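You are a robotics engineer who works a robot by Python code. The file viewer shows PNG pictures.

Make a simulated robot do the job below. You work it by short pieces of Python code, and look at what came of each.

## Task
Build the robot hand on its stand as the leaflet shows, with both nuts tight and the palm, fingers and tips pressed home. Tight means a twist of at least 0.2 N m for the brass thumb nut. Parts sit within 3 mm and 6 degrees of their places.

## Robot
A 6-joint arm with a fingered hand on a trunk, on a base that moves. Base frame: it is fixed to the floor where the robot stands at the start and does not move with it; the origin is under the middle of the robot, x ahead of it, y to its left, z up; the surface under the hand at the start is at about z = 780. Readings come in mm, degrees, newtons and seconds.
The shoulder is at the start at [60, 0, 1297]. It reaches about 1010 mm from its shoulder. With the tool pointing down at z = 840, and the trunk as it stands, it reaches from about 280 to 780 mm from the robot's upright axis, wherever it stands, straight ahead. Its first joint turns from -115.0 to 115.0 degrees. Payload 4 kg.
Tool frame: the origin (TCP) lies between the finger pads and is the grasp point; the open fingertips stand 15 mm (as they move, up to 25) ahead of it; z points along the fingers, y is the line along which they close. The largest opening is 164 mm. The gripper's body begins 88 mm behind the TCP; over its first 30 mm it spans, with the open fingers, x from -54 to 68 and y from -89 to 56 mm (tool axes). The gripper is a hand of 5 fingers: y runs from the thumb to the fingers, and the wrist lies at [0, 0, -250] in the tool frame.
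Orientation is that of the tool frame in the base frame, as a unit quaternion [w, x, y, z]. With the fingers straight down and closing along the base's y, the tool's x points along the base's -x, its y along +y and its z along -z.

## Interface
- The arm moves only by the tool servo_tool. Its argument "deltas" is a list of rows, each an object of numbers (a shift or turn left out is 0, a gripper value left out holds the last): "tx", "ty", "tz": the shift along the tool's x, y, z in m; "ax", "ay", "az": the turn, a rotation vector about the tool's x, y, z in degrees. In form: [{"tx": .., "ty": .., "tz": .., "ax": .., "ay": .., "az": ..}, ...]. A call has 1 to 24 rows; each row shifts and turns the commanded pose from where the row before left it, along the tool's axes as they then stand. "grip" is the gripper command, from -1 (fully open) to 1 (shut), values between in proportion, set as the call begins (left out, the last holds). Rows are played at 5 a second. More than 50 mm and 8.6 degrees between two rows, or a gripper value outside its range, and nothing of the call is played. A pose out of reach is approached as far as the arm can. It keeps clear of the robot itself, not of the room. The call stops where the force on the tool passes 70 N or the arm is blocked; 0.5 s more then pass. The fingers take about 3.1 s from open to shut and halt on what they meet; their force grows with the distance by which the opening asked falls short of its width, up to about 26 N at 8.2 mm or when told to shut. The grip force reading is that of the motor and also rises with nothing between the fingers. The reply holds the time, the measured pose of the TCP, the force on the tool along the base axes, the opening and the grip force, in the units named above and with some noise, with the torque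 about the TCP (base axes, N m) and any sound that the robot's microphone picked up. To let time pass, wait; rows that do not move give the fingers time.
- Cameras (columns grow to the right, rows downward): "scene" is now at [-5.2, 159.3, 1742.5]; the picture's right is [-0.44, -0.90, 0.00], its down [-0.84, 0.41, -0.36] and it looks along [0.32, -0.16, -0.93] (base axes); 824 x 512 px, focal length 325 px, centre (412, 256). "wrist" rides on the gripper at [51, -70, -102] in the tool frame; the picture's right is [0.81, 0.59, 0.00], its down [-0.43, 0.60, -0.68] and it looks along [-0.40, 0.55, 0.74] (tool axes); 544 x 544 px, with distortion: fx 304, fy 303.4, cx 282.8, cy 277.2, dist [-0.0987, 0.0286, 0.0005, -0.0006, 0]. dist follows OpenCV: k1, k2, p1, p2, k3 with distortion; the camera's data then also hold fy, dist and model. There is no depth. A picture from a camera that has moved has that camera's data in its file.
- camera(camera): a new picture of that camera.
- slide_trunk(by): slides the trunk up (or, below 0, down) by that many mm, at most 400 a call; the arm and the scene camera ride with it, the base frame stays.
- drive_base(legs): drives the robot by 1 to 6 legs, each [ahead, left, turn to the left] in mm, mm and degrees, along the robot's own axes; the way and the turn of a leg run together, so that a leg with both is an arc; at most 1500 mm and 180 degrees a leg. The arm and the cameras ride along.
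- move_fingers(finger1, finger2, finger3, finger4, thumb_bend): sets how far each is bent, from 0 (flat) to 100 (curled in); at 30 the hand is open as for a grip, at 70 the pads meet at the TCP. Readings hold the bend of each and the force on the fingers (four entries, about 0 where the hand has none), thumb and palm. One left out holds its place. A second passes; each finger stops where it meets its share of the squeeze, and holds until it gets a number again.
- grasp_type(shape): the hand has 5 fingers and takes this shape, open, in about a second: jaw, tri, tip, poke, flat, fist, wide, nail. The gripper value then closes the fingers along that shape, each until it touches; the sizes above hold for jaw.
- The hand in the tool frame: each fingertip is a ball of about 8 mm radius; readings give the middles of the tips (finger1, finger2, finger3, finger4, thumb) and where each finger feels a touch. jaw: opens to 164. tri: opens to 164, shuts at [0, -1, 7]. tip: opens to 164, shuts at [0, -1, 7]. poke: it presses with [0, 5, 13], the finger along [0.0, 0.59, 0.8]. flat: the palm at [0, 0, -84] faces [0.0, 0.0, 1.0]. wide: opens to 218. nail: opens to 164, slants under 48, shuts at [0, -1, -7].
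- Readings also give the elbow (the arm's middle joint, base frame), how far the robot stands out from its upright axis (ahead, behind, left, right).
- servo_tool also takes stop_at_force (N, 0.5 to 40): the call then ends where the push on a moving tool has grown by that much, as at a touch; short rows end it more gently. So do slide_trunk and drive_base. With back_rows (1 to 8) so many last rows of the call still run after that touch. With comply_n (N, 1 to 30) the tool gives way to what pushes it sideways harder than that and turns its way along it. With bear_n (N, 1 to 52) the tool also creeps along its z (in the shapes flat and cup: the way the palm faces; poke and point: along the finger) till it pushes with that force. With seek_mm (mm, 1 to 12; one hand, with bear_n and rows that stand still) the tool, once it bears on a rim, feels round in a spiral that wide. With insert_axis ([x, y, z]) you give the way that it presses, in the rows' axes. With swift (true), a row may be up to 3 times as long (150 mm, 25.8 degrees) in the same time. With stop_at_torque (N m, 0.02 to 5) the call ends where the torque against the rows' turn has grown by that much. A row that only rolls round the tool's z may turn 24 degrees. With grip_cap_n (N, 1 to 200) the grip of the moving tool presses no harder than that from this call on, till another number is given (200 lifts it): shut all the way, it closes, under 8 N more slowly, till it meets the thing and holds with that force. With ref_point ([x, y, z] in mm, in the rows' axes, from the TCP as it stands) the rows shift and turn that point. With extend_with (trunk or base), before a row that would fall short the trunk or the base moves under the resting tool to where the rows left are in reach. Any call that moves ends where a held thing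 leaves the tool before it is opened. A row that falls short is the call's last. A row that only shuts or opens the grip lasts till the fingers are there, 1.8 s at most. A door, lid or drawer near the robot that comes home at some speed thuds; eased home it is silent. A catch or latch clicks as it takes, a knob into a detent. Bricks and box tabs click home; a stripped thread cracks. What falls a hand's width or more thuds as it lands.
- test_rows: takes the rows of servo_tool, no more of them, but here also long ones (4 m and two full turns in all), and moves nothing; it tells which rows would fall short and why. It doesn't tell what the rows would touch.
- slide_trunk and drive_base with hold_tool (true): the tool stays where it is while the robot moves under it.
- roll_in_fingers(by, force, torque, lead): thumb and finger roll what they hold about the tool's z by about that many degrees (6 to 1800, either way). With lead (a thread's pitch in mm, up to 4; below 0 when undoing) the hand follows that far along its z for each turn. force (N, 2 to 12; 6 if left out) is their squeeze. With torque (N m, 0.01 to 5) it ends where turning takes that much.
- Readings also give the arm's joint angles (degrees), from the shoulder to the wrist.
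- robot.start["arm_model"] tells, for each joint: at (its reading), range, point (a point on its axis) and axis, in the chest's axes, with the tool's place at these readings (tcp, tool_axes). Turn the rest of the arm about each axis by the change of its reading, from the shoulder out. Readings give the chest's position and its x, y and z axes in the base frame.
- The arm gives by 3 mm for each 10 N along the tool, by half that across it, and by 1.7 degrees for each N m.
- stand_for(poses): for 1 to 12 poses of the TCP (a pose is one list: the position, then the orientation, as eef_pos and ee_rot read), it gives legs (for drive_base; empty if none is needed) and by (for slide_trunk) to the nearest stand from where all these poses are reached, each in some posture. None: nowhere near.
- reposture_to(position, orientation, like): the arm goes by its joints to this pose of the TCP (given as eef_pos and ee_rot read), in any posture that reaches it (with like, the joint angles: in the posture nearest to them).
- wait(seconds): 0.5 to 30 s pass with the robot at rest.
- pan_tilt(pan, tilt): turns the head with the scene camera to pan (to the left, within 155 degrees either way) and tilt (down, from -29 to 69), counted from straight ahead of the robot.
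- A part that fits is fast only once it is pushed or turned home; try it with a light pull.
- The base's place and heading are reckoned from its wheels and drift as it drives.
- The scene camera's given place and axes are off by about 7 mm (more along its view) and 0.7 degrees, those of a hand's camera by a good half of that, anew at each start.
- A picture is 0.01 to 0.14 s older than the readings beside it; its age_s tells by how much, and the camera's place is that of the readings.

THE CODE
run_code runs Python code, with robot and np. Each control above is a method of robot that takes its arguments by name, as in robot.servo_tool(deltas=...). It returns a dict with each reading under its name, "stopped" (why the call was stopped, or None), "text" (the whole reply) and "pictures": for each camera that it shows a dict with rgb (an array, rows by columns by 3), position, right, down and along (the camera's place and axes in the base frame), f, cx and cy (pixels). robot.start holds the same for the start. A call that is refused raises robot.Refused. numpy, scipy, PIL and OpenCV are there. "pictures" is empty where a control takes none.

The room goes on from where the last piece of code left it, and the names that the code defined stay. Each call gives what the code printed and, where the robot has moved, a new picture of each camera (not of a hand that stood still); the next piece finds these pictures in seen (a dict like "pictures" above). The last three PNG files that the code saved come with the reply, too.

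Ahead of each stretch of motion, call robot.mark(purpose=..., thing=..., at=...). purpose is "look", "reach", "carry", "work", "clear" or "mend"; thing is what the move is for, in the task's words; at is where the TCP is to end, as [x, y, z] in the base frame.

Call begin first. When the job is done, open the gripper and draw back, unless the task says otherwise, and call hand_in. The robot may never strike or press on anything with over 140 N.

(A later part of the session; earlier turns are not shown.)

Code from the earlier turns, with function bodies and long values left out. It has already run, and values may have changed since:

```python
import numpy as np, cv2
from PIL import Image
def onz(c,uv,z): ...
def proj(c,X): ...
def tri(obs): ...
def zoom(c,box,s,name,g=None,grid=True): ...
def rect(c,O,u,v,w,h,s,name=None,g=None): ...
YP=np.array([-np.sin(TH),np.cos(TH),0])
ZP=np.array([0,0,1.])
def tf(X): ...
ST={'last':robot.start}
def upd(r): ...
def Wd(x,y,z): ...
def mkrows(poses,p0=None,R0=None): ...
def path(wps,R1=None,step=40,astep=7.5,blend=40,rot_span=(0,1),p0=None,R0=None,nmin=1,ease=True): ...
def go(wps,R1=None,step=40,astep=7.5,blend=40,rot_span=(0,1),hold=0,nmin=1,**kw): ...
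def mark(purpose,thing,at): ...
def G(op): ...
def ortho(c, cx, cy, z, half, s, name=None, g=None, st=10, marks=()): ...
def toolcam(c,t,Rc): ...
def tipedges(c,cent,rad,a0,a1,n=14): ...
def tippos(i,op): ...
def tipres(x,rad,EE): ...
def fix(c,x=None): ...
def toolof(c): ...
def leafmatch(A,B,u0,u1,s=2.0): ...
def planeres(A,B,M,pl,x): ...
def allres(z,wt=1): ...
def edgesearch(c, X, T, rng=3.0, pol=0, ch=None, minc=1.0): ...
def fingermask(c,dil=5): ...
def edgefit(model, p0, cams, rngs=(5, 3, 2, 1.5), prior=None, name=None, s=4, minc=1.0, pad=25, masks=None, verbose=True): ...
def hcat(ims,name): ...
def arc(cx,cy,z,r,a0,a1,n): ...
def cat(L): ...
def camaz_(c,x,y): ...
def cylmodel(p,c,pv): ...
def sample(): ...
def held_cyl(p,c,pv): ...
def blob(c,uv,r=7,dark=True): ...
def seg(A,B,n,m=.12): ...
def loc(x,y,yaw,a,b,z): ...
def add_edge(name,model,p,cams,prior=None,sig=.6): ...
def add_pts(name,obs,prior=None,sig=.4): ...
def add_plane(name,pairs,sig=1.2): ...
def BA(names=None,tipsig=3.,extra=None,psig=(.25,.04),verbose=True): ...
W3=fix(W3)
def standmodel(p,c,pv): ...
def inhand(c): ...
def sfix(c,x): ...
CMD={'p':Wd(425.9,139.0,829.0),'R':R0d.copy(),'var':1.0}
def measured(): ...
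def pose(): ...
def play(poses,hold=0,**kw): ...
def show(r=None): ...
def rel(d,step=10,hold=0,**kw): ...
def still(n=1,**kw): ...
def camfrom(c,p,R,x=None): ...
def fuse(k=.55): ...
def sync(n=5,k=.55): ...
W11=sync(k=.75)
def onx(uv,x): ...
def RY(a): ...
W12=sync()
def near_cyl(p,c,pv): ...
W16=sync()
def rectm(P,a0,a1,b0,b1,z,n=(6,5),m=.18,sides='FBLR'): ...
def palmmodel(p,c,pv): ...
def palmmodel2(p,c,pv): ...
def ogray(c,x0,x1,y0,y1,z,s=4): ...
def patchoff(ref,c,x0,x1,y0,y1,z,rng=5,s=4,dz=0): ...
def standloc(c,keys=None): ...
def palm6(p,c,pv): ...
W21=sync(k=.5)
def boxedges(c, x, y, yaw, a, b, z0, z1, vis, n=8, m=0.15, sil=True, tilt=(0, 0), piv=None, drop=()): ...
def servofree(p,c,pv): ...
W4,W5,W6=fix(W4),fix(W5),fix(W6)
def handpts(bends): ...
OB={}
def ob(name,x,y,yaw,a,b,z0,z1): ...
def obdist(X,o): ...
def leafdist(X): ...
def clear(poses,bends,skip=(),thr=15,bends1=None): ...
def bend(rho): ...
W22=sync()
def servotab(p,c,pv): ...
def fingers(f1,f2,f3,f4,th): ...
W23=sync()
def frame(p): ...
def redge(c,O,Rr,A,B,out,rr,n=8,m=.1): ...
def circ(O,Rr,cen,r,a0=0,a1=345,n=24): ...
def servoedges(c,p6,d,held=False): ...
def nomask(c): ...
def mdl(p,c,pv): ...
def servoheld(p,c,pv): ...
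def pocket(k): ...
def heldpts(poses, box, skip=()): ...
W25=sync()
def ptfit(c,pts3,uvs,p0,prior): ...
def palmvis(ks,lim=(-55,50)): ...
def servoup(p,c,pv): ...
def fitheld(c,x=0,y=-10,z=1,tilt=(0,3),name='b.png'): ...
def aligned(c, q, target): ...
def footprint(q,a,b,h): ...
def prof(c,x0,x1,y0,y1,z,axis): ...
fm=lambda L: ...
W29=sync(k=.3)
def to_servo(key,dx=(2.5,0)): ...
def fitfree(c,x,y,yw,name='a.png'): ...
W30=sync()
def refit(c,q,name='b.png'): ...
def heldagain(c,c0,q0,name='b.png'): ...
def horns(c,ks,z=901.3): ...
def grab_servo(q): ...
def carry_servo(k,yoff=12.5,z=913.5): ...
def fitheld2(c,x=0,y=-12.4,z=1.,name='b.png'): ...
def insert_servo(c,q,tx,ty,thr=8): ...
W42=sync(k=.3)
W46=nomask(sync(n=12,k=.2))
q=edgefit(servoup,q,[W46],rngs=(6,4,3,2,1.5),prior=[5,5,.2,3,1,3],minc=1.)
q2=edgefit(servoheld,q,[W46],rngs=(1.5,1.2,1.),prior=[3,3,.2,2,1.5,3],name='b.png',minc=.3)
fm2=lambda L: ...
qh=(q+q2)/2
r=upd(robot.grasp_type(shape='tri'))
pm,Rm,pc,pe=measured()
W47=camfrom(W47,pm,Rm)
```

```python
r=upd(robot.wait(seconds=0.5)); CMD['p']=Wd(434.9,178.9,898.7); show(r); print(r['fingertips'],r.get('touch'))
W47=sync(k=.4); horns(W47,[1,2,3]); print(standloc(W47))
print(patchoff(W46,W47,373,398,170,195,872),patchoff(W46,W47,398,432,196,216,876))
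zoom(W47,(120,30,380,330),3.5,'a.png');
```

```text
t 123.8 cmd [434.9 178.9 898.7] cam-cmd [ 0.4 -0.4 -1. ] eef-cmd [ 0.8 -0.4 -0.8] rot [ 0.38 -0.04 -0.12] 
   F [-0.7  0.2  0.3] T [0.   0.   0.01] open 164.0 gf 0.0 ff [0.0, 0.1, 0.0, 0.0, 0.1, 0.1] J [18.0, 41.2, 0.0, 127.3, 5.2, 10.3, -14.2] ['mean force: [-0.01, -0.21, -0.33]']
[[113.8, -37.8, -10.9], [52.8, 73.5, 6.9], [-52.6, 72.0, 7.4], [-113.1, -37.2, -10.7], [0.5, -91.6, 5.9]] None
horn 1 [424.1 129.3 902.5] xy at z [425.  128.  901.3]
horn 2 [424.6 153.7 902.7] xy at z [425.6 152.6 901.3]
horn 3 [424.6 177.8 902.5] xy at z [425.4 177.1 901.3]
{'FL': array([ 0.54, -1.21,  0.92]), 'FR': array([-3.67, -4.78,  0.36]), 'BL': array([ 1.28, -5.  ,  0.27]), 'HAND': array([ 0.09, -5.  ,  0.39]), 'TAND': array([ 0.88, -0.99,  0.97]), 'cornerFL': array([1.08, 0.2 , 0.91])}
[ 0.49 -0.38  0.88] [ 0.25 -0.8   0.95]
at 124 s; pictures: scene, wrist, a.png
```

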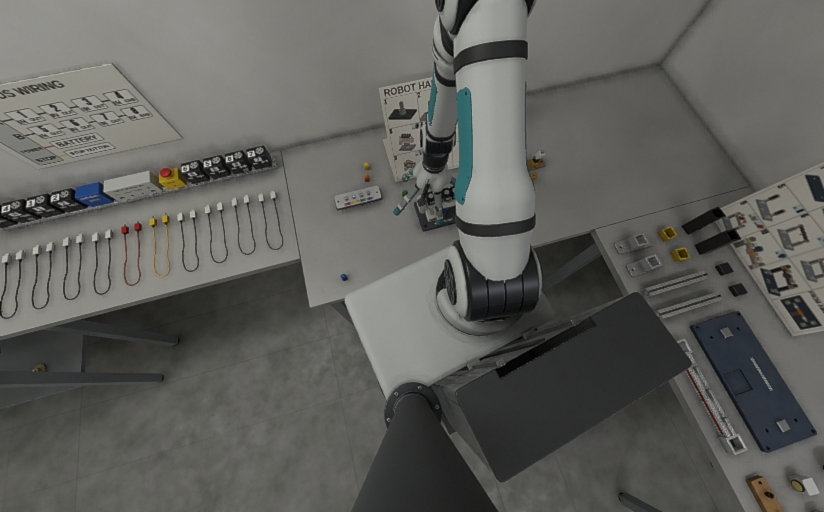

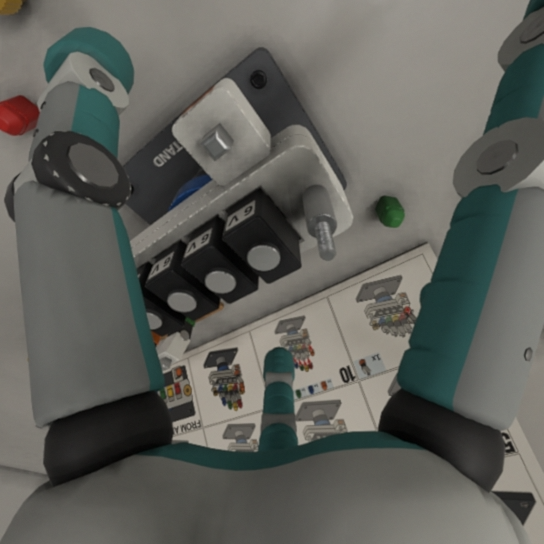

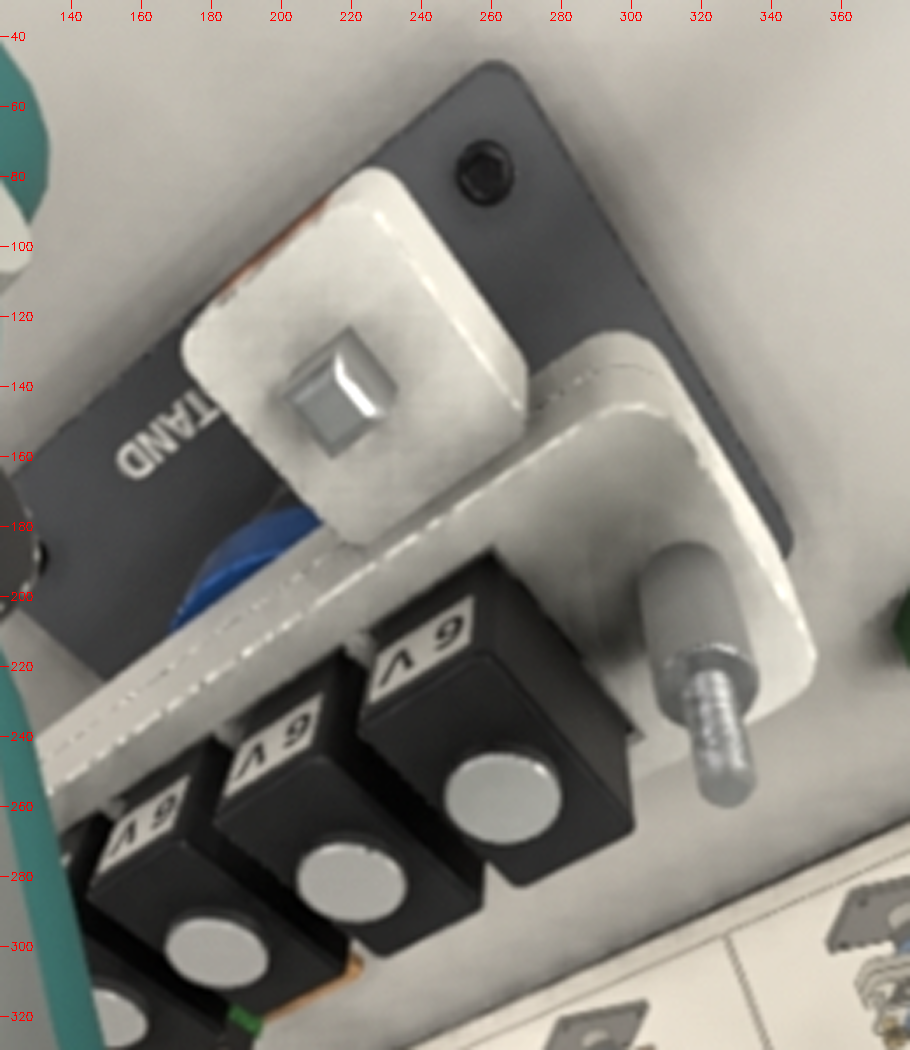

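```python
ob('tpeg',384.5,183.5,0,9,9,872,886)
p,R=pose(); hv=Wd(549,391,872)
ps=path([p+ZP*60,Wd(549,391,945),hv],RY(0),blend=50,rot_span=(.1,.7))
print(clear([pose()]+ps,[0,30,30,0,30],bends1=[0,41,41,0,41]))
mark('reach','cover',Wd(549,391,806))
r=play(ps,grip=G(122)); show(r)
W48=sync(n=8)
ortho(W48,544,390,802,(50,90),6,'a.png');
```

```text
{'postR': (4.8, 'f4.2', [435.0, 179.0, 898.0])}
t 127.0 cmd [549. 391. 872.] cam-cmd [ 0.8  0.  -1.6] eef-cmd [-0.7  0.1  0. ] rot [-0.05  0.15 -0.09] 
   F [ 0.2 -0.4 -0.1] T [ 0.01 -0.01  0.  ] open 122.2 gf 0.0 ff [0.1, 0.1, 0.0, 0.0, 0.0, 0.0] J [-7.9, 54.7, 0.0, 99.2, 0.4, 25.9, 17.9] []
at 127 s; pictures: scene, wrist, a.png
```

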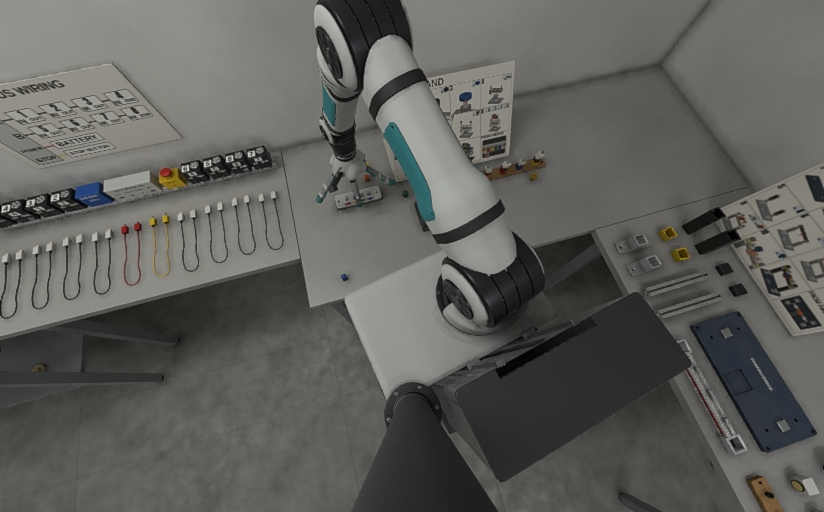

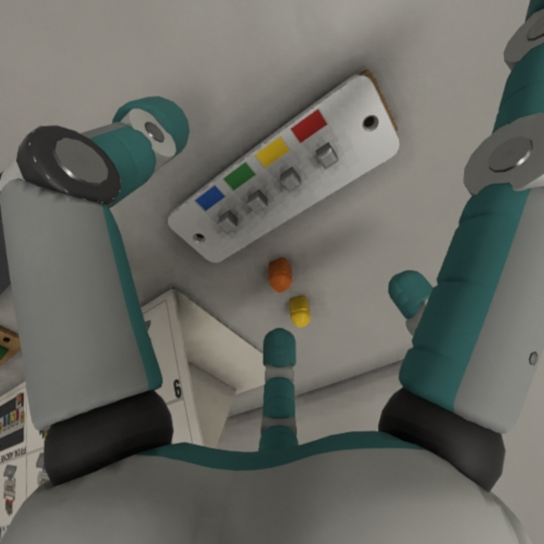

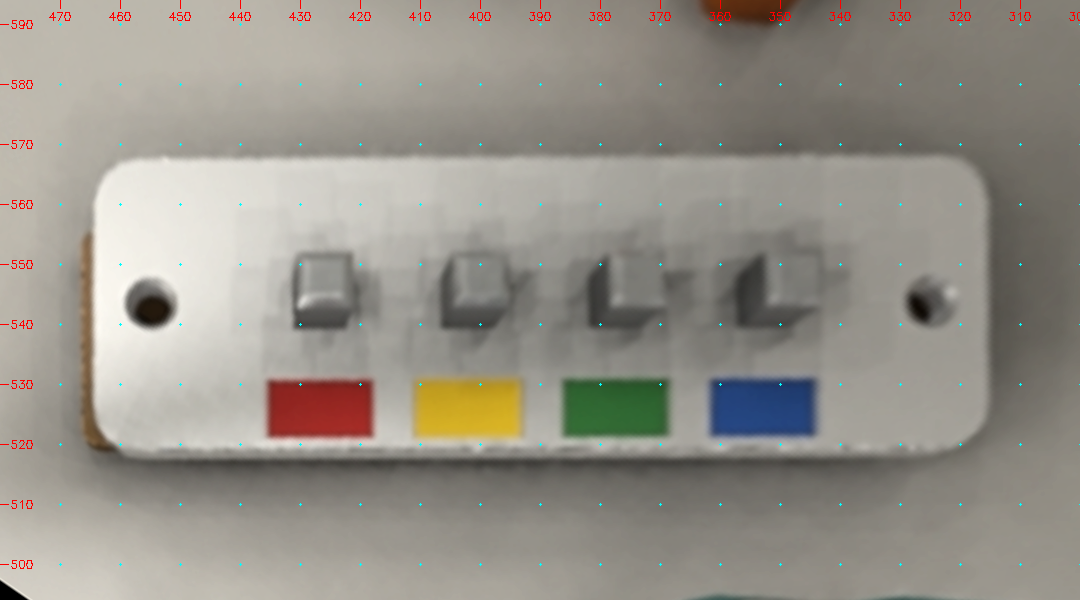

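```python
def marksm(ks):
    def m(p,c,pv):
        x,y,yaw,z,pit,ma,mb=p[:7]; P=lambda a,b,z:loc(x,y,yaw,a,b,z); L=[]
        for k in (ks[id(c)] if isinstance(ks,dict) else ks): L+=rectm(P,-17.5-ma/2,-17.5+ma/2,(k-1.5)*pit-mb/2,(k-1.5)*pit+mb/2,z,n=(4,7))
        return cat(L)
    return m
for c in(W11,W12,W30): nomask(c)
for c,uv in[(W11,(314.5,317)),(W30,(182,370.7))]: print(tf(tri([(W48,proj(W48,Wd(526,352.8,802))),(c,uv)])[0]))
for c,uv in[(W12,(331,388)),(W30,(229.5,373.5))]: print(tf(tri([(W48,proj(W48,Wd(526,402,802))),(c,uv)])[0]))
cv=edgefit(marksm([0,1,2,3]),[543.5,389.8,0,802,24.6,9.6,17.6],[nomask(W48)],prior=[3,3,2,.01,1,1,1])
zc=803
ortho(W12,519,390,0,1,1)
# vertical plane view of the cover's front face
im1=rect(W12,Wd(518.7,440,830),-YP,-ZP,140,55,8); im2=rect(W30,Wd(518.7,440,830),-YP,-ZP,140,55,8)
for im in(im1,im2):
    for zz in range(780,830,5): cv2.line(im,(0,(830-zz)*8),(14,(830-zz)*8),(255,0,0),1); cv2.putText(im,str(zz),(16,(830-zz)*8+4),0,.4,(255,0,0),1)
Image.fromarray(np.vstack([im1,im2])).save('a.png')
```

```text
[526.80978563 351.33770222 799.08730275]
[526.55058838 352.01670949 799.86043881]
[526.78679593 401.50150629 799.13270757]
[526.67011514 401.53356123 799.55728111]
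fit [5.4353e+02 3.8986e+02 1.8000e-01 8.0200e+02 2.4610e+01 9.5100e+00
 1.7610e+01] rms 0.08 med 0.01 n 88
at 127 s; pictures: a.png
```

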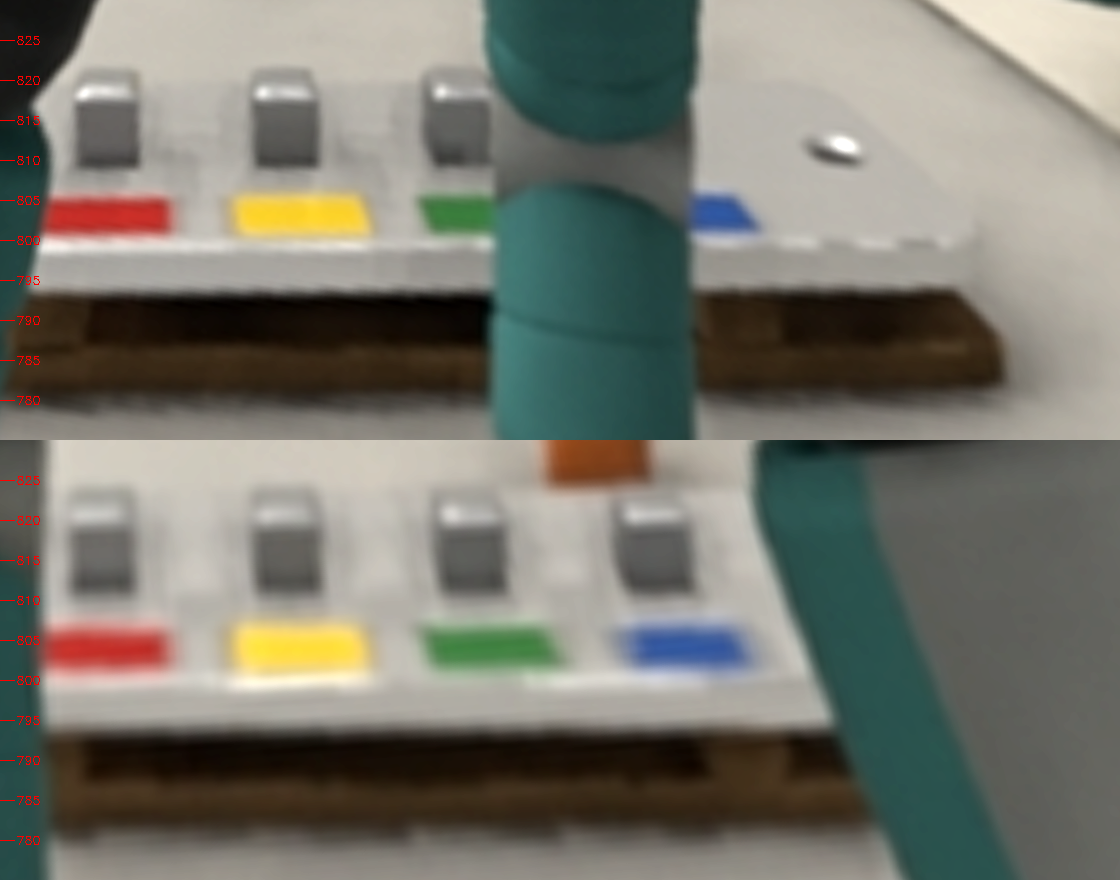

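```python
cv=edgefit(marksm([0,1,2,3]),[544,389.5,0.18,800.3,24.8,9.6,17.7],[W48],prior=[3,3,2,.01,1,1,1])
hl=tf(onz(W48,proj(W48,Wd(543.4,454.9,802)),800.3)); hr=tf(onz(W48,proj(W48,Wd(543.8,324.8,802)),800.3)); print(hl,hr)
g=loc(cv[0],cv[1],cv[2],4.0,0,803.0)
go([g+ZP*30,g],RY(cv[2]),step=18,blend=15,rot_span=(0,.6),grip=G(78),grip_cap_n=14)
W49=sync()
r=still(3,grip=1); print(r['bend'],r['fingertips'],r.get('touch'))
W50=sync(k=.3)
ortho(W50,544,390,800.3,(45,90),6,'a.png');
```

```text
fit [5.4401e+02 3.8932e+02 1.8000e-01 8.0030e+02 2.4850e+01 9.6000e+00
 1.7780e+01] rms 0.08 med 0.09 n 88
[544.04746841 455.01083666 800.3       ] [544.45141813 323.62619251 800.3       ]
t 128.5 cmd [548.  389.3 803. ] cam-cmd [-2.1  1.2 -0.9] eef-cmd [-1.2 -0.6 -0.2] rot [ 0.29 -0.06 -0.24] 
   F [-1.2 -0.8  0.9] T [-0.02 -0.02  0.01] open 78.1 gf 0.1 ff [0.0, 0.0, 0.1, 0.0, 0.0, 0.0] J [-7.8, 64.4, 0.0, 93.7, 0.3, 22.0, 17.7] []
t 130.8 cmd [547.1 389.5 802.7] cam-cmd [-1.1  1.  -0.8] eef-cmd [-0.3 -0.8  0. ] rot [ 0.04 -0.01 -0.11] 
   F [ 0.1 -0.5  0. ] T [-0.02 -0.01  0.03] open 52.1 gf 13.7 ff [0.1, 6.8, 6.8, 0.0, 13.8, 0.0] J [-7.8, 64.4, 0.0, 93.7, 0.3, 22.0, 17.6] ['mean force: [0.0, 0.03, 0.07]']
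[23.0, 59.0, 59.0, 21.0, 57.0] [[94.5, -31.0, 2.4], [17.8, 25.9, 5.8], [-17.9, 25.7, 6.2], [-95.6, -30.1, 2.5], [0.3, -34.8, 5.9]] [None, [17.9, 20.4, 6.2], [-18.0, 21.1, 6.6], None, [-0.4, -29.4, 5.8]]
at 131 s; pictures: scene, wrist, a.png
```

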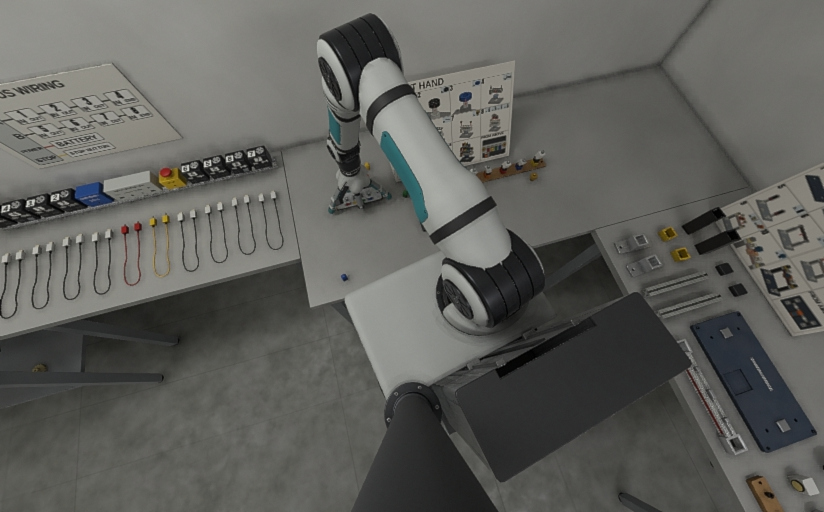

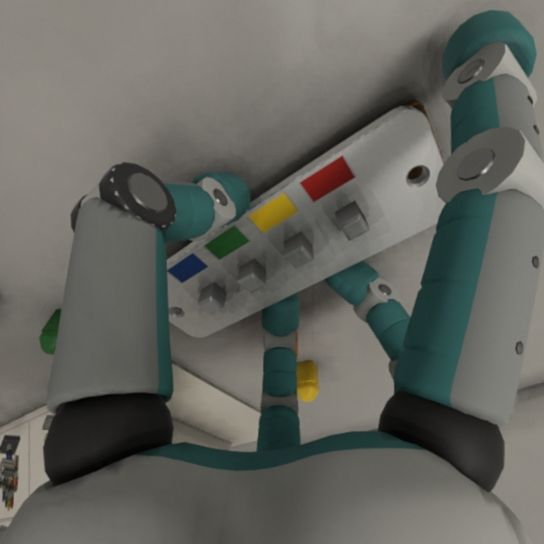

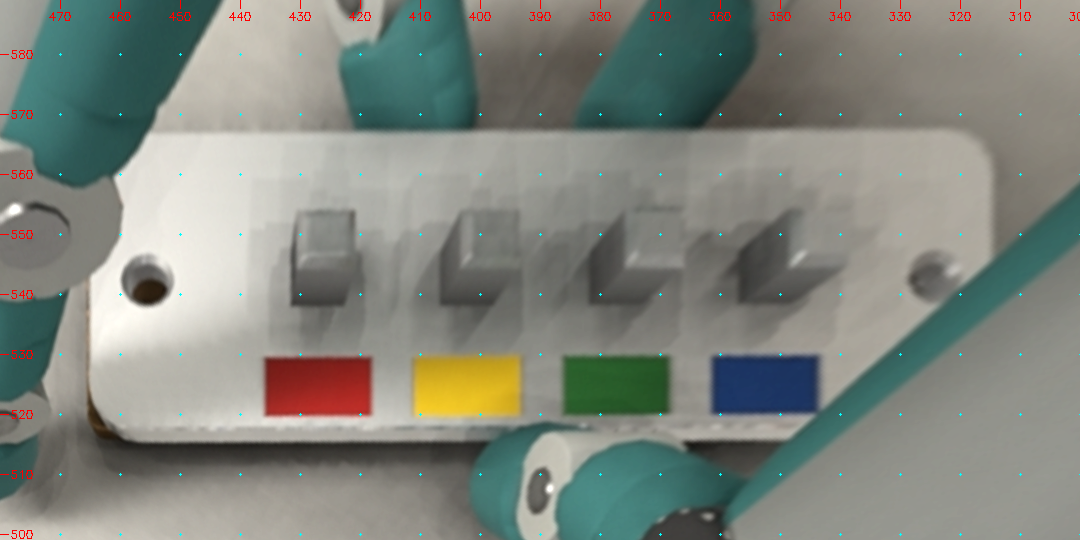

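```python
def cylsil(c,x,y,r,z0,z1,n=8,pv=None):
    d=tf(c['position']); az=camaz_(c,*(pv if pv is not None else (x,y))); dist=np.hypot(d[0]-x,d[1]-y); da=np.degrees(np.arccos(min(r/dist,1))); L=[]
    for s_ in(1,-1):
        a=np.radians(az+s_*da); L.append(seg(Wd(x+r*np.cos(a),y+r*np.sin(a),z0),Wd(x+r*np.cos(a),y+r*np.sin(a),z1),n))
    return L
def studmodel(zb):
    def m(p,c,pv):
        x,y,zs,zt,R_,r_=p; az=camaz_(c,pv[0],pv[1])
        return cat([arc(x,y,zb,R_,az-70,az+70,14),arc(x,y,zs,R_,az-100,az+100,16),arc(x,y,zt,r_,az+100,az+260,12)]+cylsil(c,x,y,R_,zb,zs,8,pv[:2])+cylsil(c,x,y,r_,zs+7,zt-1,8,pv[:2]))
    return m
sa=edgefit(studmodel(876.2),[425.5,205.5,900,918,5.5,2.9],[nomask(W47)],rngs=(4,3,2,1.5),prior=[3,3,3,3,1,1],name='a.png')
sb=edgefit(studmodel(876.2),sa,[nomask(W42)],rngs=(4,3,2,1.5),prior=[3,3,3,3,1,1]); print(standloc(W42,['FL','TAND']))
sc=edgefit(studmodel(876.2),[425.5,74,sa[2],sa[3],sa[4],sa[5]],[nomask(W29)],rngs=(4,3,2,1.5),prior=[3,3,3,3,.2,.2],name='b.png')
for y0,x0 in((-124,382),(-255,390.5)):
    edgefit(studmodel(806),[x0,y0,830,848,sa[4],sa[5]],[nomask(W16)],rngs=(4,3,2,1.5),prior=[3,3,3,3,.2,.2])
```

```text
fit [426.09 204.96 901.68 917.83   5.91   2.64] rms 0.5 med 0.25 n 71
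fit [425.2  204.32 902.56 917.99   5.89   2.97] rms 0.37 med 0.2 n 66
{'FL': array([-1.1 , -1.61,  0.57]), 'TAND': array([-0.56, -2.27,  0.86])}
fit [425.76  73.62 901.36 920.02   5.96   1.6 ] rms 0.54 med 0.29 n 64
fit [ 382.39 -124.16  832.05  846.36    5.84    3.  ] rms 0.53 med 0.3 n 66
fit [ 390.85 -255.78  834.4   848.3     5.97    1.86] rms 0.42 med 0.18 n 62
at 131 s; pictures: a.png, b.png
```

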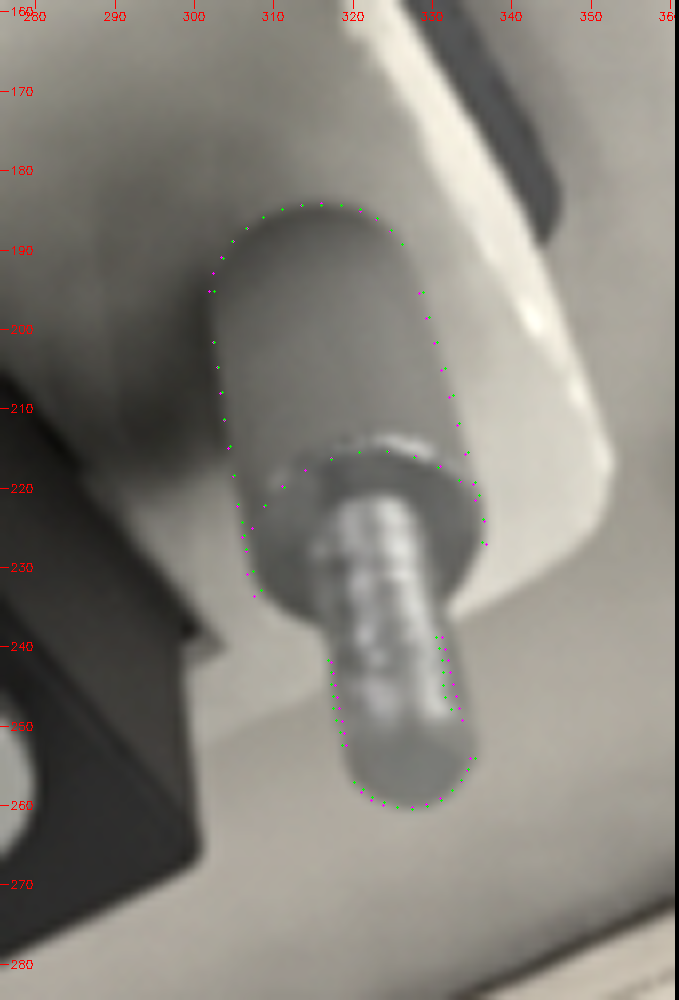

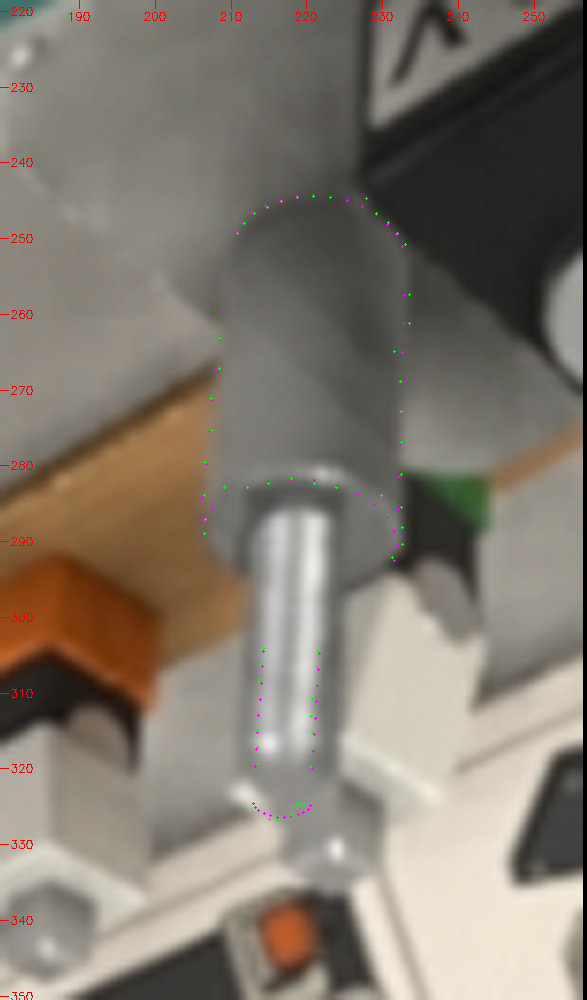

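```python
def coverm(p,c,pv):
    O,Rr=frame(p); P=lambda a,b,z:O+Rr@np.array([a,b,z]); L=[]
    for k in range(4): L+=rectm(P,-17.5-4.8,-17.5+4.8,(k-1.5)*CPIT-8.9,(k-1.5)*CPIT+8.9,0,n=(4,7))
    if len(p)>6 or COV_H:
        L+=[circ(O,Rr,(HOLE[0],HOLE[1],0),HOLE[2],0,340,18),circ(O,Rr,(HOLE[3],HOLE[4],0),HOLE[2],-60,170,10),seg(P(HOLE[5],-60,0),P(HOLE[5],45,0),24)]
    return cat(L)
CPIT=24.9; COV_H=False
qc=edgefit(coverm,[542.6,390,800,0.18,0,0],[nomask(W50)],prior=[3,3,3,2,.01,.01],rngs=(3,2,1.5))
COV_H=True
def hm(h,c,pv):
    global HOLE; HOLE=h; return coverm(qc,c,qc)
HOLE=edgefit(hm,[0,65.8,4.3,0,-65.8,25],[W50],prior=[2]*6,rngs=(2,1.5),name='a.png')
qc=edgefit(coverm,qc,[W50],prior=[3,3,3,2,2,2],rngs=(2,1.5)); p,R=toolof(W50); print(R.T@(frame(qc)[0]-p))
OB.pop('cover'); ob('rest',544,390,0,46,155,780,793)
p,R=pose(); hv=Wd(425.3+4.6,140.05,933)
ps=path([p+ZP*110,hv+ZP*30,hv],RY(0),blend=45,step=36)
print(clear([pose()]+ps,[30,59,59,30,57]),heldpts([pose()]+ps,((0,-4.6,6),(76,25,3.6))))
```

```text
fit [ 5.4234e+02  3.8977e+02  8.0015e+02  2.3000e-01  0.0000e+00 -0.0000e+00] rms 0.17 med 0.11 n 88
fit [  0.44  65.76   4.33   0.34 -65.77  25.07] rms 0.16 med 0.11 n 137
fit [ 5.4235e+02  3.8976e+02  8.0014e+02  2.5000e-01  2.0000e-02 -5.0000e-02] rms 0.16 med 0.11 n 137
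[ 0.26650271 -4.53869452  2.44110384]
{'rest': (-3.3, 'f2.2', [547.0, 390.0, 803.0])} {'rest': (-0.1, [547.0, 390.0, 803.0]), 'postL': (7.5, [430.0, 140.0, 933.0]), 'postR': (8.0, [430.0, 140.0, 933.0])}
at 131 s; pictures: a.png
```

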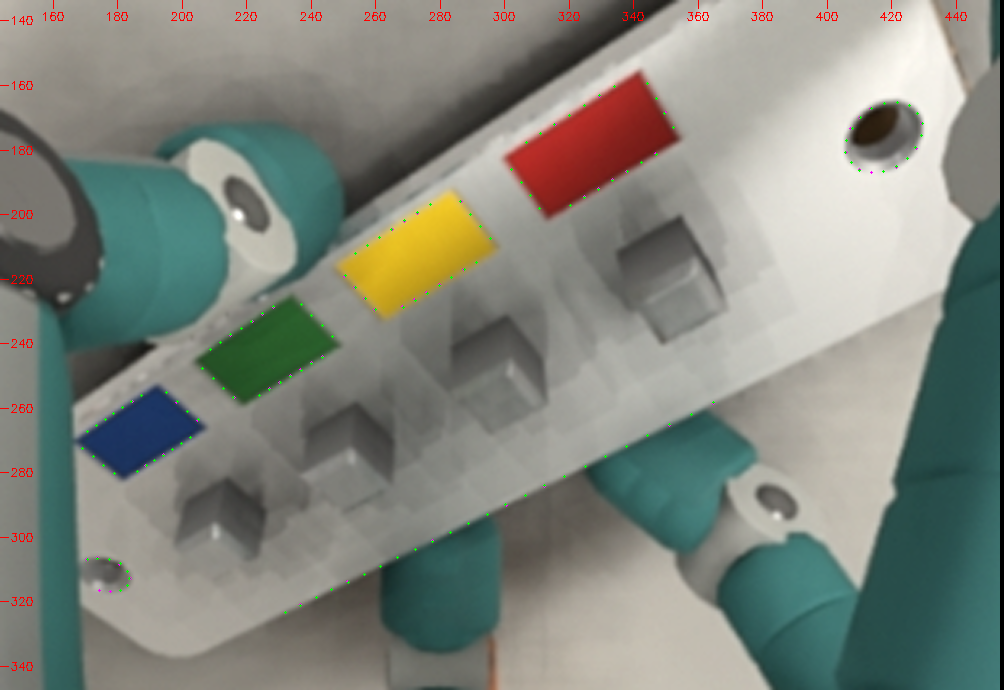

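```python
p,R=pose(); hv=Wd(425.3+4.2,139.8,933)
ps=path([p+ZP*110,hv+ZP*30,hv],RY(0),blend=45,step=36)
mark('carry','cover',hv-ZP*21.5)
r=play(ps,hold=1); show(r); print(r['bend'],r['fingertips'])
W51=nomask(sync(n=8))
qc2=edgefit(coverm,heldagain(W51,W50,qc),[W51],prior=[3,3,3,2,3,3],rngs=(4,3,2,1.5),name='a.png'); p,R=toolof(W51); print(R.T@(frame(qc2)[0]-p))
print(standloc(W51)); print('tblock vs W47',patchoff(W47,W51,373,396,170,195,872),patchoff(W21,W51,373,396,170,195,872), standloc(W21,['FR','TAND']))
```

```text
t 134.7 cmd [429.5 139.8 933. ] cam-cmd [0.  1.3 0.5] eef-cmd [0.7 0.3 1.3] rot [ 0.17 -0.23 -0.03] 
   F [ 0.7 -0.6 -1.4] T [ 0.02 -0.01  0.01] open 51.5 gf 14.0 ff [0.0, 7.8, 7.7, 0.0, 15.7, 0.0] J [22.9, 35.5, 0.0, 128.2, -0.8, 16.5, -11.6] []
[27.0, 59.0, 59.0, 27.0, 57.0] [[89.2, -29.4, 5.1], [18.5, 25.3, 5.2], [-18.9, 25.3, 6.3], [-89.2, -29.0, 4.7], [1.3, -35.2, 6.6]]
fit [ 4.2443e+02  1.4044e+02  9.3076e+02 -2.1000e-01 -1.0000e-01 -3.2000e-01] rms 0.19 med 0.18 n 131
[ 0.18268671 -5.25854949  2.75300889]
{'FL': array([-0.34,  5.  ,  0.5 ]), 'FR': array([ 0.36, -0.77,  0.95]), 'BL': array([-1.06, -2.29,  0.41]), 'HAND': array([ 0.5 , -1.09,  0.37]), 'TAND': array([ 0.33, -1.04,  0.97]), 'cornerFL': array([ 0.5 , -1.17,  0.98])}
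tblock vs W47 [-0.83 -1.48  0.66] [-0.43 -0.98  0.86] {'FR': array([ 0.27, -0.67,  0.99]), 'TAND': array([ 0.29, -0.64,  0.98])}
at 135 s; pictures: scene, wrist, a.png
```

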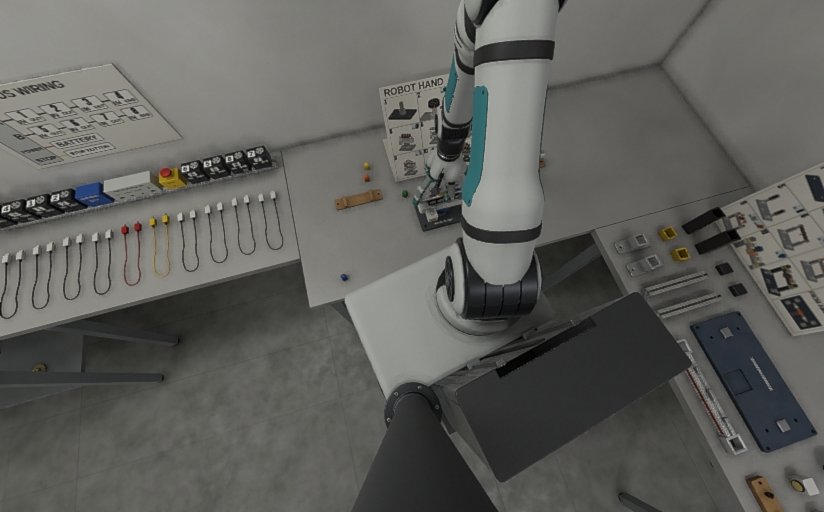

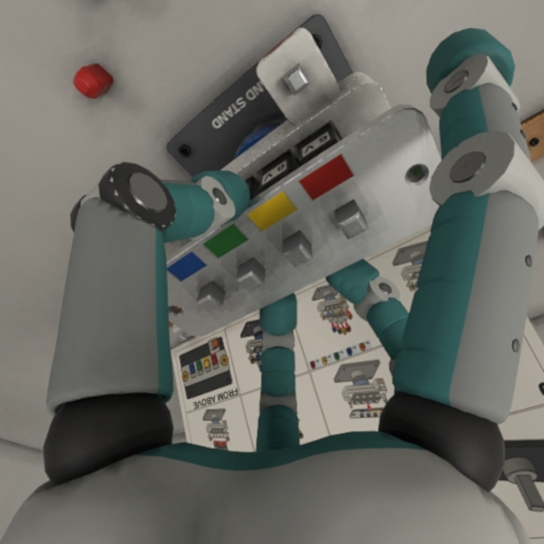

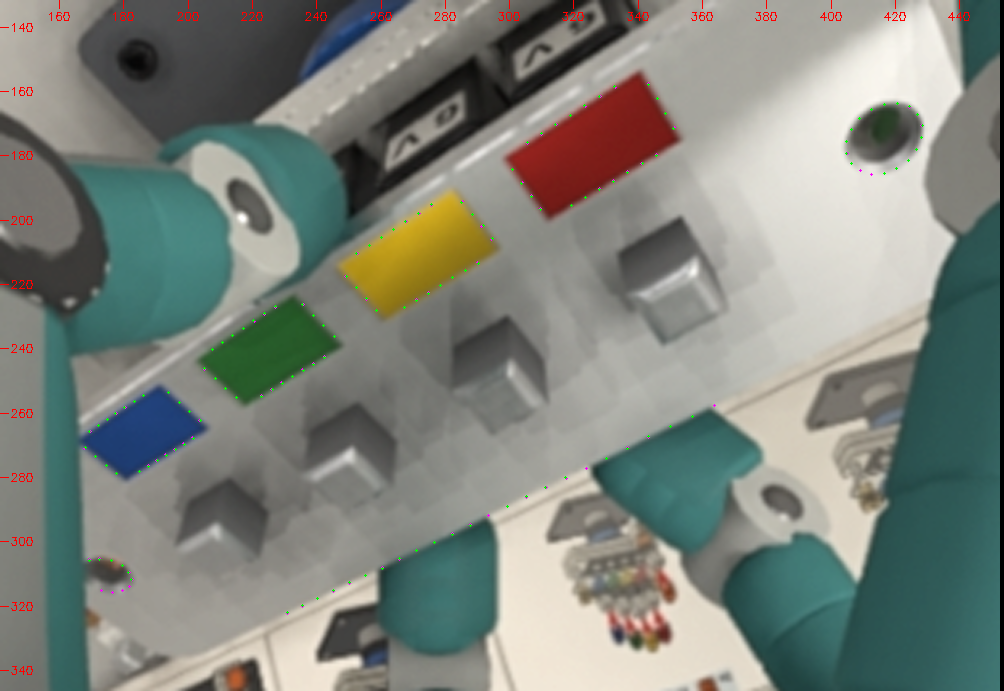

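```python
pa,Ra=aligned(W51,qc2,[425.5-.4,138.9,qc2[2]-2,0,0,0])
r=play([(pa,Ra),(pa,Ra)]+[(pa-ZP*3.5*i,Ra) for i in range(1,8)],stop_at_force=8); show(r); print('cover top',qc2[2]-2+CMD['p'][2]-pa[2])
```

```text
t 137.0 cmd [430.4 138.7 907. ] cam-cmd [-0.6  0.7  2.1] eef-cmd [-0.4  0.1  2.1] rot [-0.2  -0.22  0.21] 
   F [0.5 0.7 2.5] T [ 0.    0.   -0.04] open 51.5 gf 13.6 ff [0.0, 7.7, 8.4, 0.1, 16.6, 0.1] J [23.2, 39.8, 0.0, 126.6, -0.9, 13.8, -11.7] []
cover top 904.2619333126341
at 137 s; pictures: scene, wrist
```

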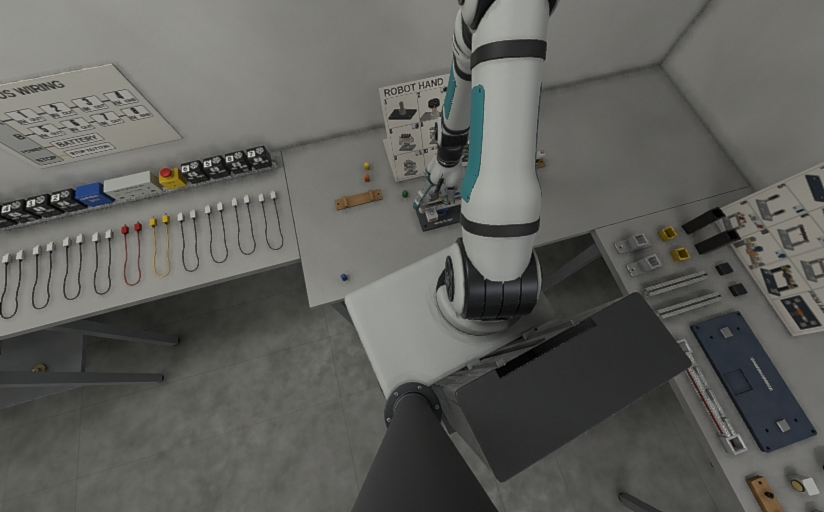

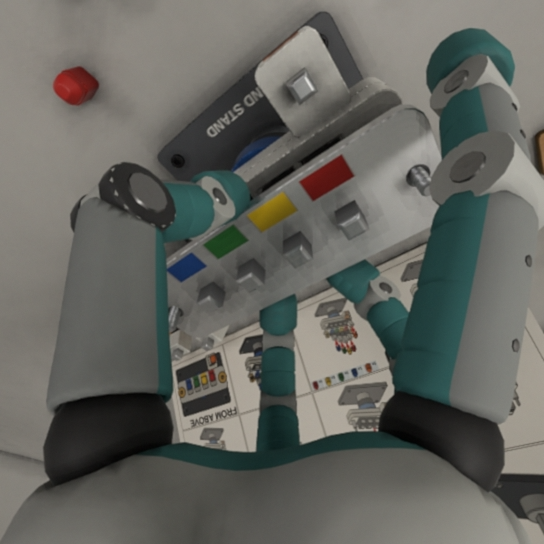

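```python
mark('clear','cover',CMD['p']+ZP*50)
r=upd(robot.grasp_type(shape='tip')); show(r)
W52=nomask(sync(n=8,k=.4))
qc3=edgefit(coverm,[425.1,138.9,906.4,0,0,0],[W52],prior=[3,3,3,2,3,3],rngs=(4,3,2,1.5)); print(standloc(W52,['FR','TAND','cornerFL']))
hcat([zoom(W52,(380,130,470,230),7,None),zoom(W52,(150,285,210,345),9,None)],'a.png')
hcat([zoom(W16,(285,235,335,292),9,None),zoom(W22,(175,308,225,358),9,None),zoom(W23,(160,355,205,412),9,None)],'b.png')
```

```text
t 137.9 cmd [430.4 138.7 907. ] cam-cmd [-0.8 -0.2  0. ] eef-cmd [-1.4  0.1  0.7] rot [-0.17 -0.17  0.17] 
   F [ 0.1 -0.2 -0.5] T [ 0.   -0.01  0.02] open 151.8 gf 0.0 ff [0.1, 0.0, 0.1, 0.0, 0.1, 0.0] J [23.2, 39.9, 0.0, 126.6, -0.9, 13.6, -11.7] []
fit [4.2557e+02 1.3916e+02 9.0628e+02 1.1000e-01 3.0000e-02 5.2000e-01] rms 0.29 med 0.19 n 136
{'FR': array([ 0.22, -0.49,  0.97]), 'TAND': array([ 0.11, -0.74,  0.98]), 'cornerFL': array([3.05, 0.39, 0.84])}
at 138 s; pictures: scene, wrist, a.png, b.png
```

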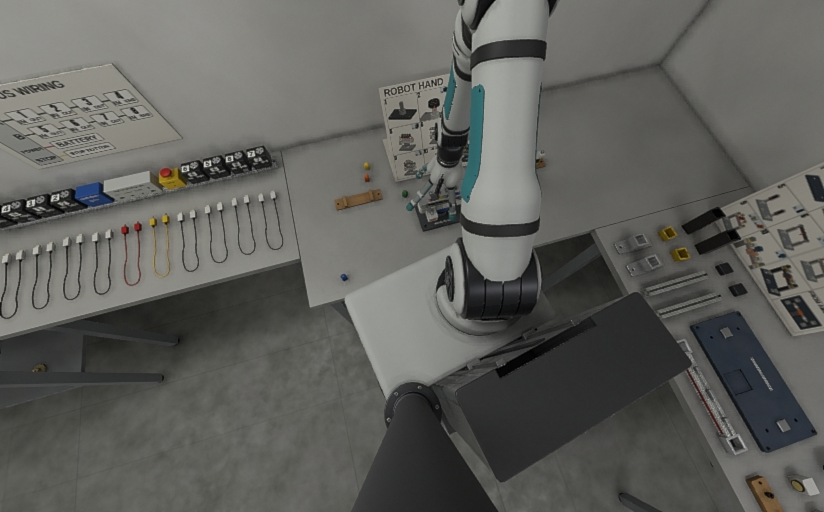

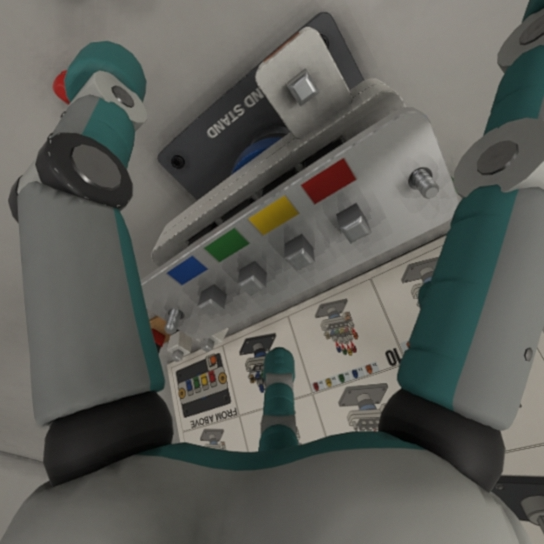

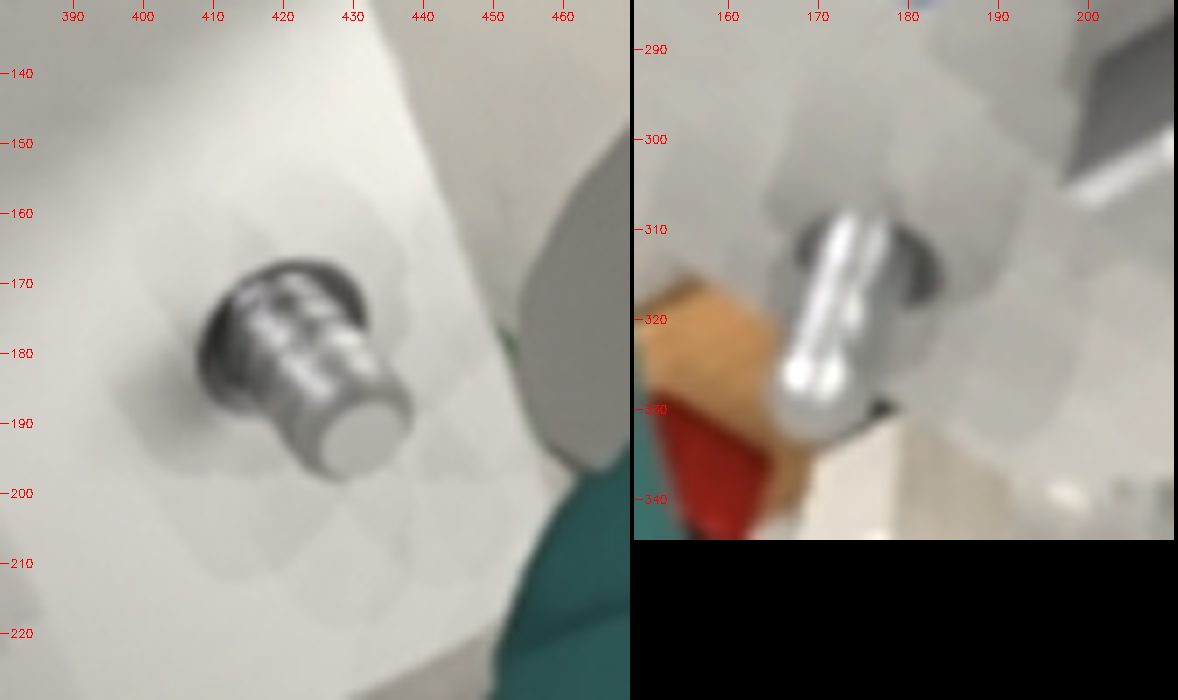

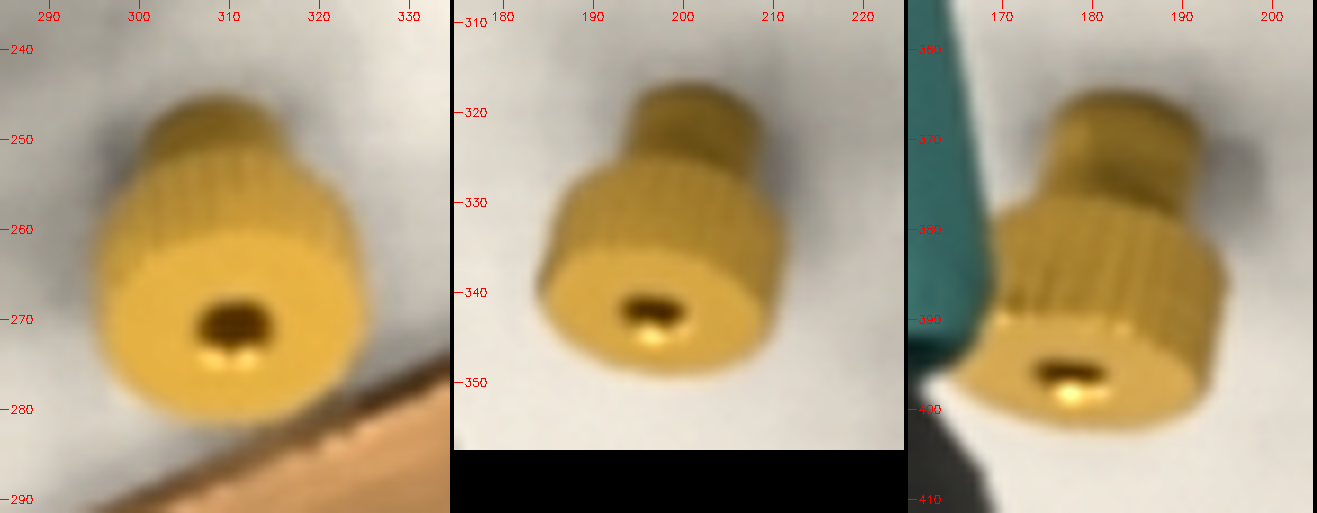

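```python
def nutfree(p,c,pv):
    x,y,zh,zt,R_,r_=p; az=camaz_(c,pv[0],pv[1])
    return cat([arc(x,y,780,r_,az-70,az+70,12),arc(x,y,zh,R_,az-85,az+85,18),arc(x,y,zt,R_,az+95,az+265,18),arc(x,y,zt,3.6,0,330,12)]+cylsil(c,x,y,R_,zh,zt,5,pv[:2]))
b0=tf(onz(W16,(308.5,245),780)); print(b0)
n2=edgefit(nutfree,[b0[0]+5.5,b0[1]-3.5,794,807,11.5,6.5],[nomask(W16)],rngs=(4,3,2,1.5),prior=[3,3,3,3,1,1],name='a.png',s=5)
b0=tf(onz(W22,(201,316.7),780)); az=np.radians(camaz_(W22,*b0[:2])); print(b0)
n1=edgefit(nutfree,[b0[0]-6.5*np.cos(az),b0[1]-6.5*np.sin(az),*n2[2:]],[nomask(W22),nomask(W23)],rngs=(4,3,2,1.5),prior=[3,3,3,3,1,1],name='b.png',s=5)
ob('cover',425.3,140,0,50,151,901,906.5)
for k in range(4): ob('peg%d'%k,425.3,140.05+(k-1.5)*24.9,0,9,9,906,916)
ob('postL',425.3,206,0,8,8,876,918); ob('postR',425.3,74.1,0,8,8,876,918)
p,R=pose()
for yw in(0,-45,-90,45,90):
    ps=path([p+ZP*50,Wd(n1[0],n1[1],940),Wd(n1[0],n1[1],860),Wd(n1[0],n1[1],807)],RY(yw),blend=45,rot_span=(.1,.7))
    print(yw,robot.test_rows(deltas=mkrows(ps))['text'][:300],clear(ps,[0,55,55,0,55],skip=['nut1']))
```

```text
[ 454.166198   -207.32827935  780.        ]
fit [ 460.17 -210.68  794.86  805.27   11.94    6.7 ] rms 0.35 med 0.2 n 70
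[272.75942912 128.56292371 780.        ]
fit [271.45 120.54 792.85 803.64  11.98   8.15] rms 0.49 med 0.3 n 132
0 would fall short: row 6 (row 6: joint 3 at its end (1 is at the shoulder); short by 33.0 mm and 0.0 degrees; another posture of the arm reaches the last pose; with extend_with the robot looks for a place from which the rows are in reach)
fingertips at the last pose, as now bent (base frame): [[273.0 {'s1': (14.4, 'f5.2', [430.0, 139.0, 920.0]), 's2': (14.8, 'f5.2', [430.0, 139.0, 920.0]), 'cover': (3.3, 'f5.2', [430.0, 139.0, 920.0])}
-45 would fall short: row 7 (row 7: joint 3 at its end (1 is at the shoulder); short by 27.0 mm and 6.0 degrees; another posture of the arm reaches the last pose; with extend_with the robot looks for a place from which the rows are in reach)
fingertips at the last pose, as now bent (base frame): [[361.0 {'s0': (14.7, 'f3.2', [430.0, 139.0, 918.0]), 's1': (12.8, 'f5.2', [430.0, 139.0, 918.0]), 's2': (13.1, 'f5.2', [430.0, 139.0, 918.0]), 'cover': (1.7, 'f5.2', [430.0, 139.0, 918.0]), 'tip_red': (12.4, 'f3.2', [271.0, 121.0, 807.0])}
-90 would fall short: row 12, 13 (row 12: joint 3 at its end (1 is at the shoulder); short by 13.0 mm and 6.0 degrees; another posture of the arm reaches the last pose; with extend_with the robot looks for a place from which the rows are in reach)
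fingertips at the last pose, as now bent (base frame): [ {'s0': (12.4, 'f3.2', [430.0, 139.0, 913.0]), 's1': (10.0, 'f5.2', [430.0, 139.0, 913.0]), 's2': (10.5, 'f5.2', [430.0, 139.0, 913.0]), 's3': (12.9, 'f2.2', [430.0, 139.0, 913.0]), 'cover': (0.2, 'f5.2', [430.0, 139.0, 913.0]), 'palm': (8.3, 'f1.2', [271.0, 121.0, 840.0]), 'tblock': (2.2, 'f1.2', [271.0, 121.0, 861.0]), 'tpeg': (13.3, 'f1.2', [271.0, 121.0, 877.0]), 'rings': (7.6, 'f1.2', [271.0, 121.0, 807.0]), 'tip_red': (6.8, 'f2.2', [271.0, 121.0, 807.0])}
45 would fall short: row 7 (row 7: joint 3 at its end (1 is at the shoulder); short by 27.0 mm and 6.0 degrees; another posture of the arm reaches the last pose; with extend_with the robot looks for a place from which the rows are in reach)
fingertips at the last pose, as now bent (base frame): [[194.0 {'s0': (14.7, 'f3.2', [430.0, 139.0, 918.0]), 's1': (12.8, 'f5.2', [430.0, 139.0, 918.0]), 's2': (13.1, 'f5.2', [430.0, 139.0, 918.0]), 'cover': (1.7, 'f5.2', [430.0, 139.0, 918.0])}
90 would fall short: row 12, 13 (row 12: joint 3 at its end (1 is at the shoulder); short by 13.0 mm and 6.0 degrees; another posture of the arm reaches the last pose; with extend_with the robot looks for a place from which the rows are in reach)
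fingertips at the last pose, as now bent (base frame): [ {'s0': (12.4, 'f3.2', [430.0, 139.0, 913.0]), 's1': (10.0, 'f5.2', [430.0, 139.0, 913.0]), 's2': (10.5, 'f5.2', [430.0, 139.0, 913.0]), 's3': (12.9, 'f2.2', [430.0, 139.0, 913.0]), 'cover': (0.2, 'f5.2', [430.0, 139.0, 913.0]), 'palm': (8.3, 'f4.2', [271.0, 121.0, 840.0])}
at 138 s; pictures: scene, wrist, a.png, b.png
```

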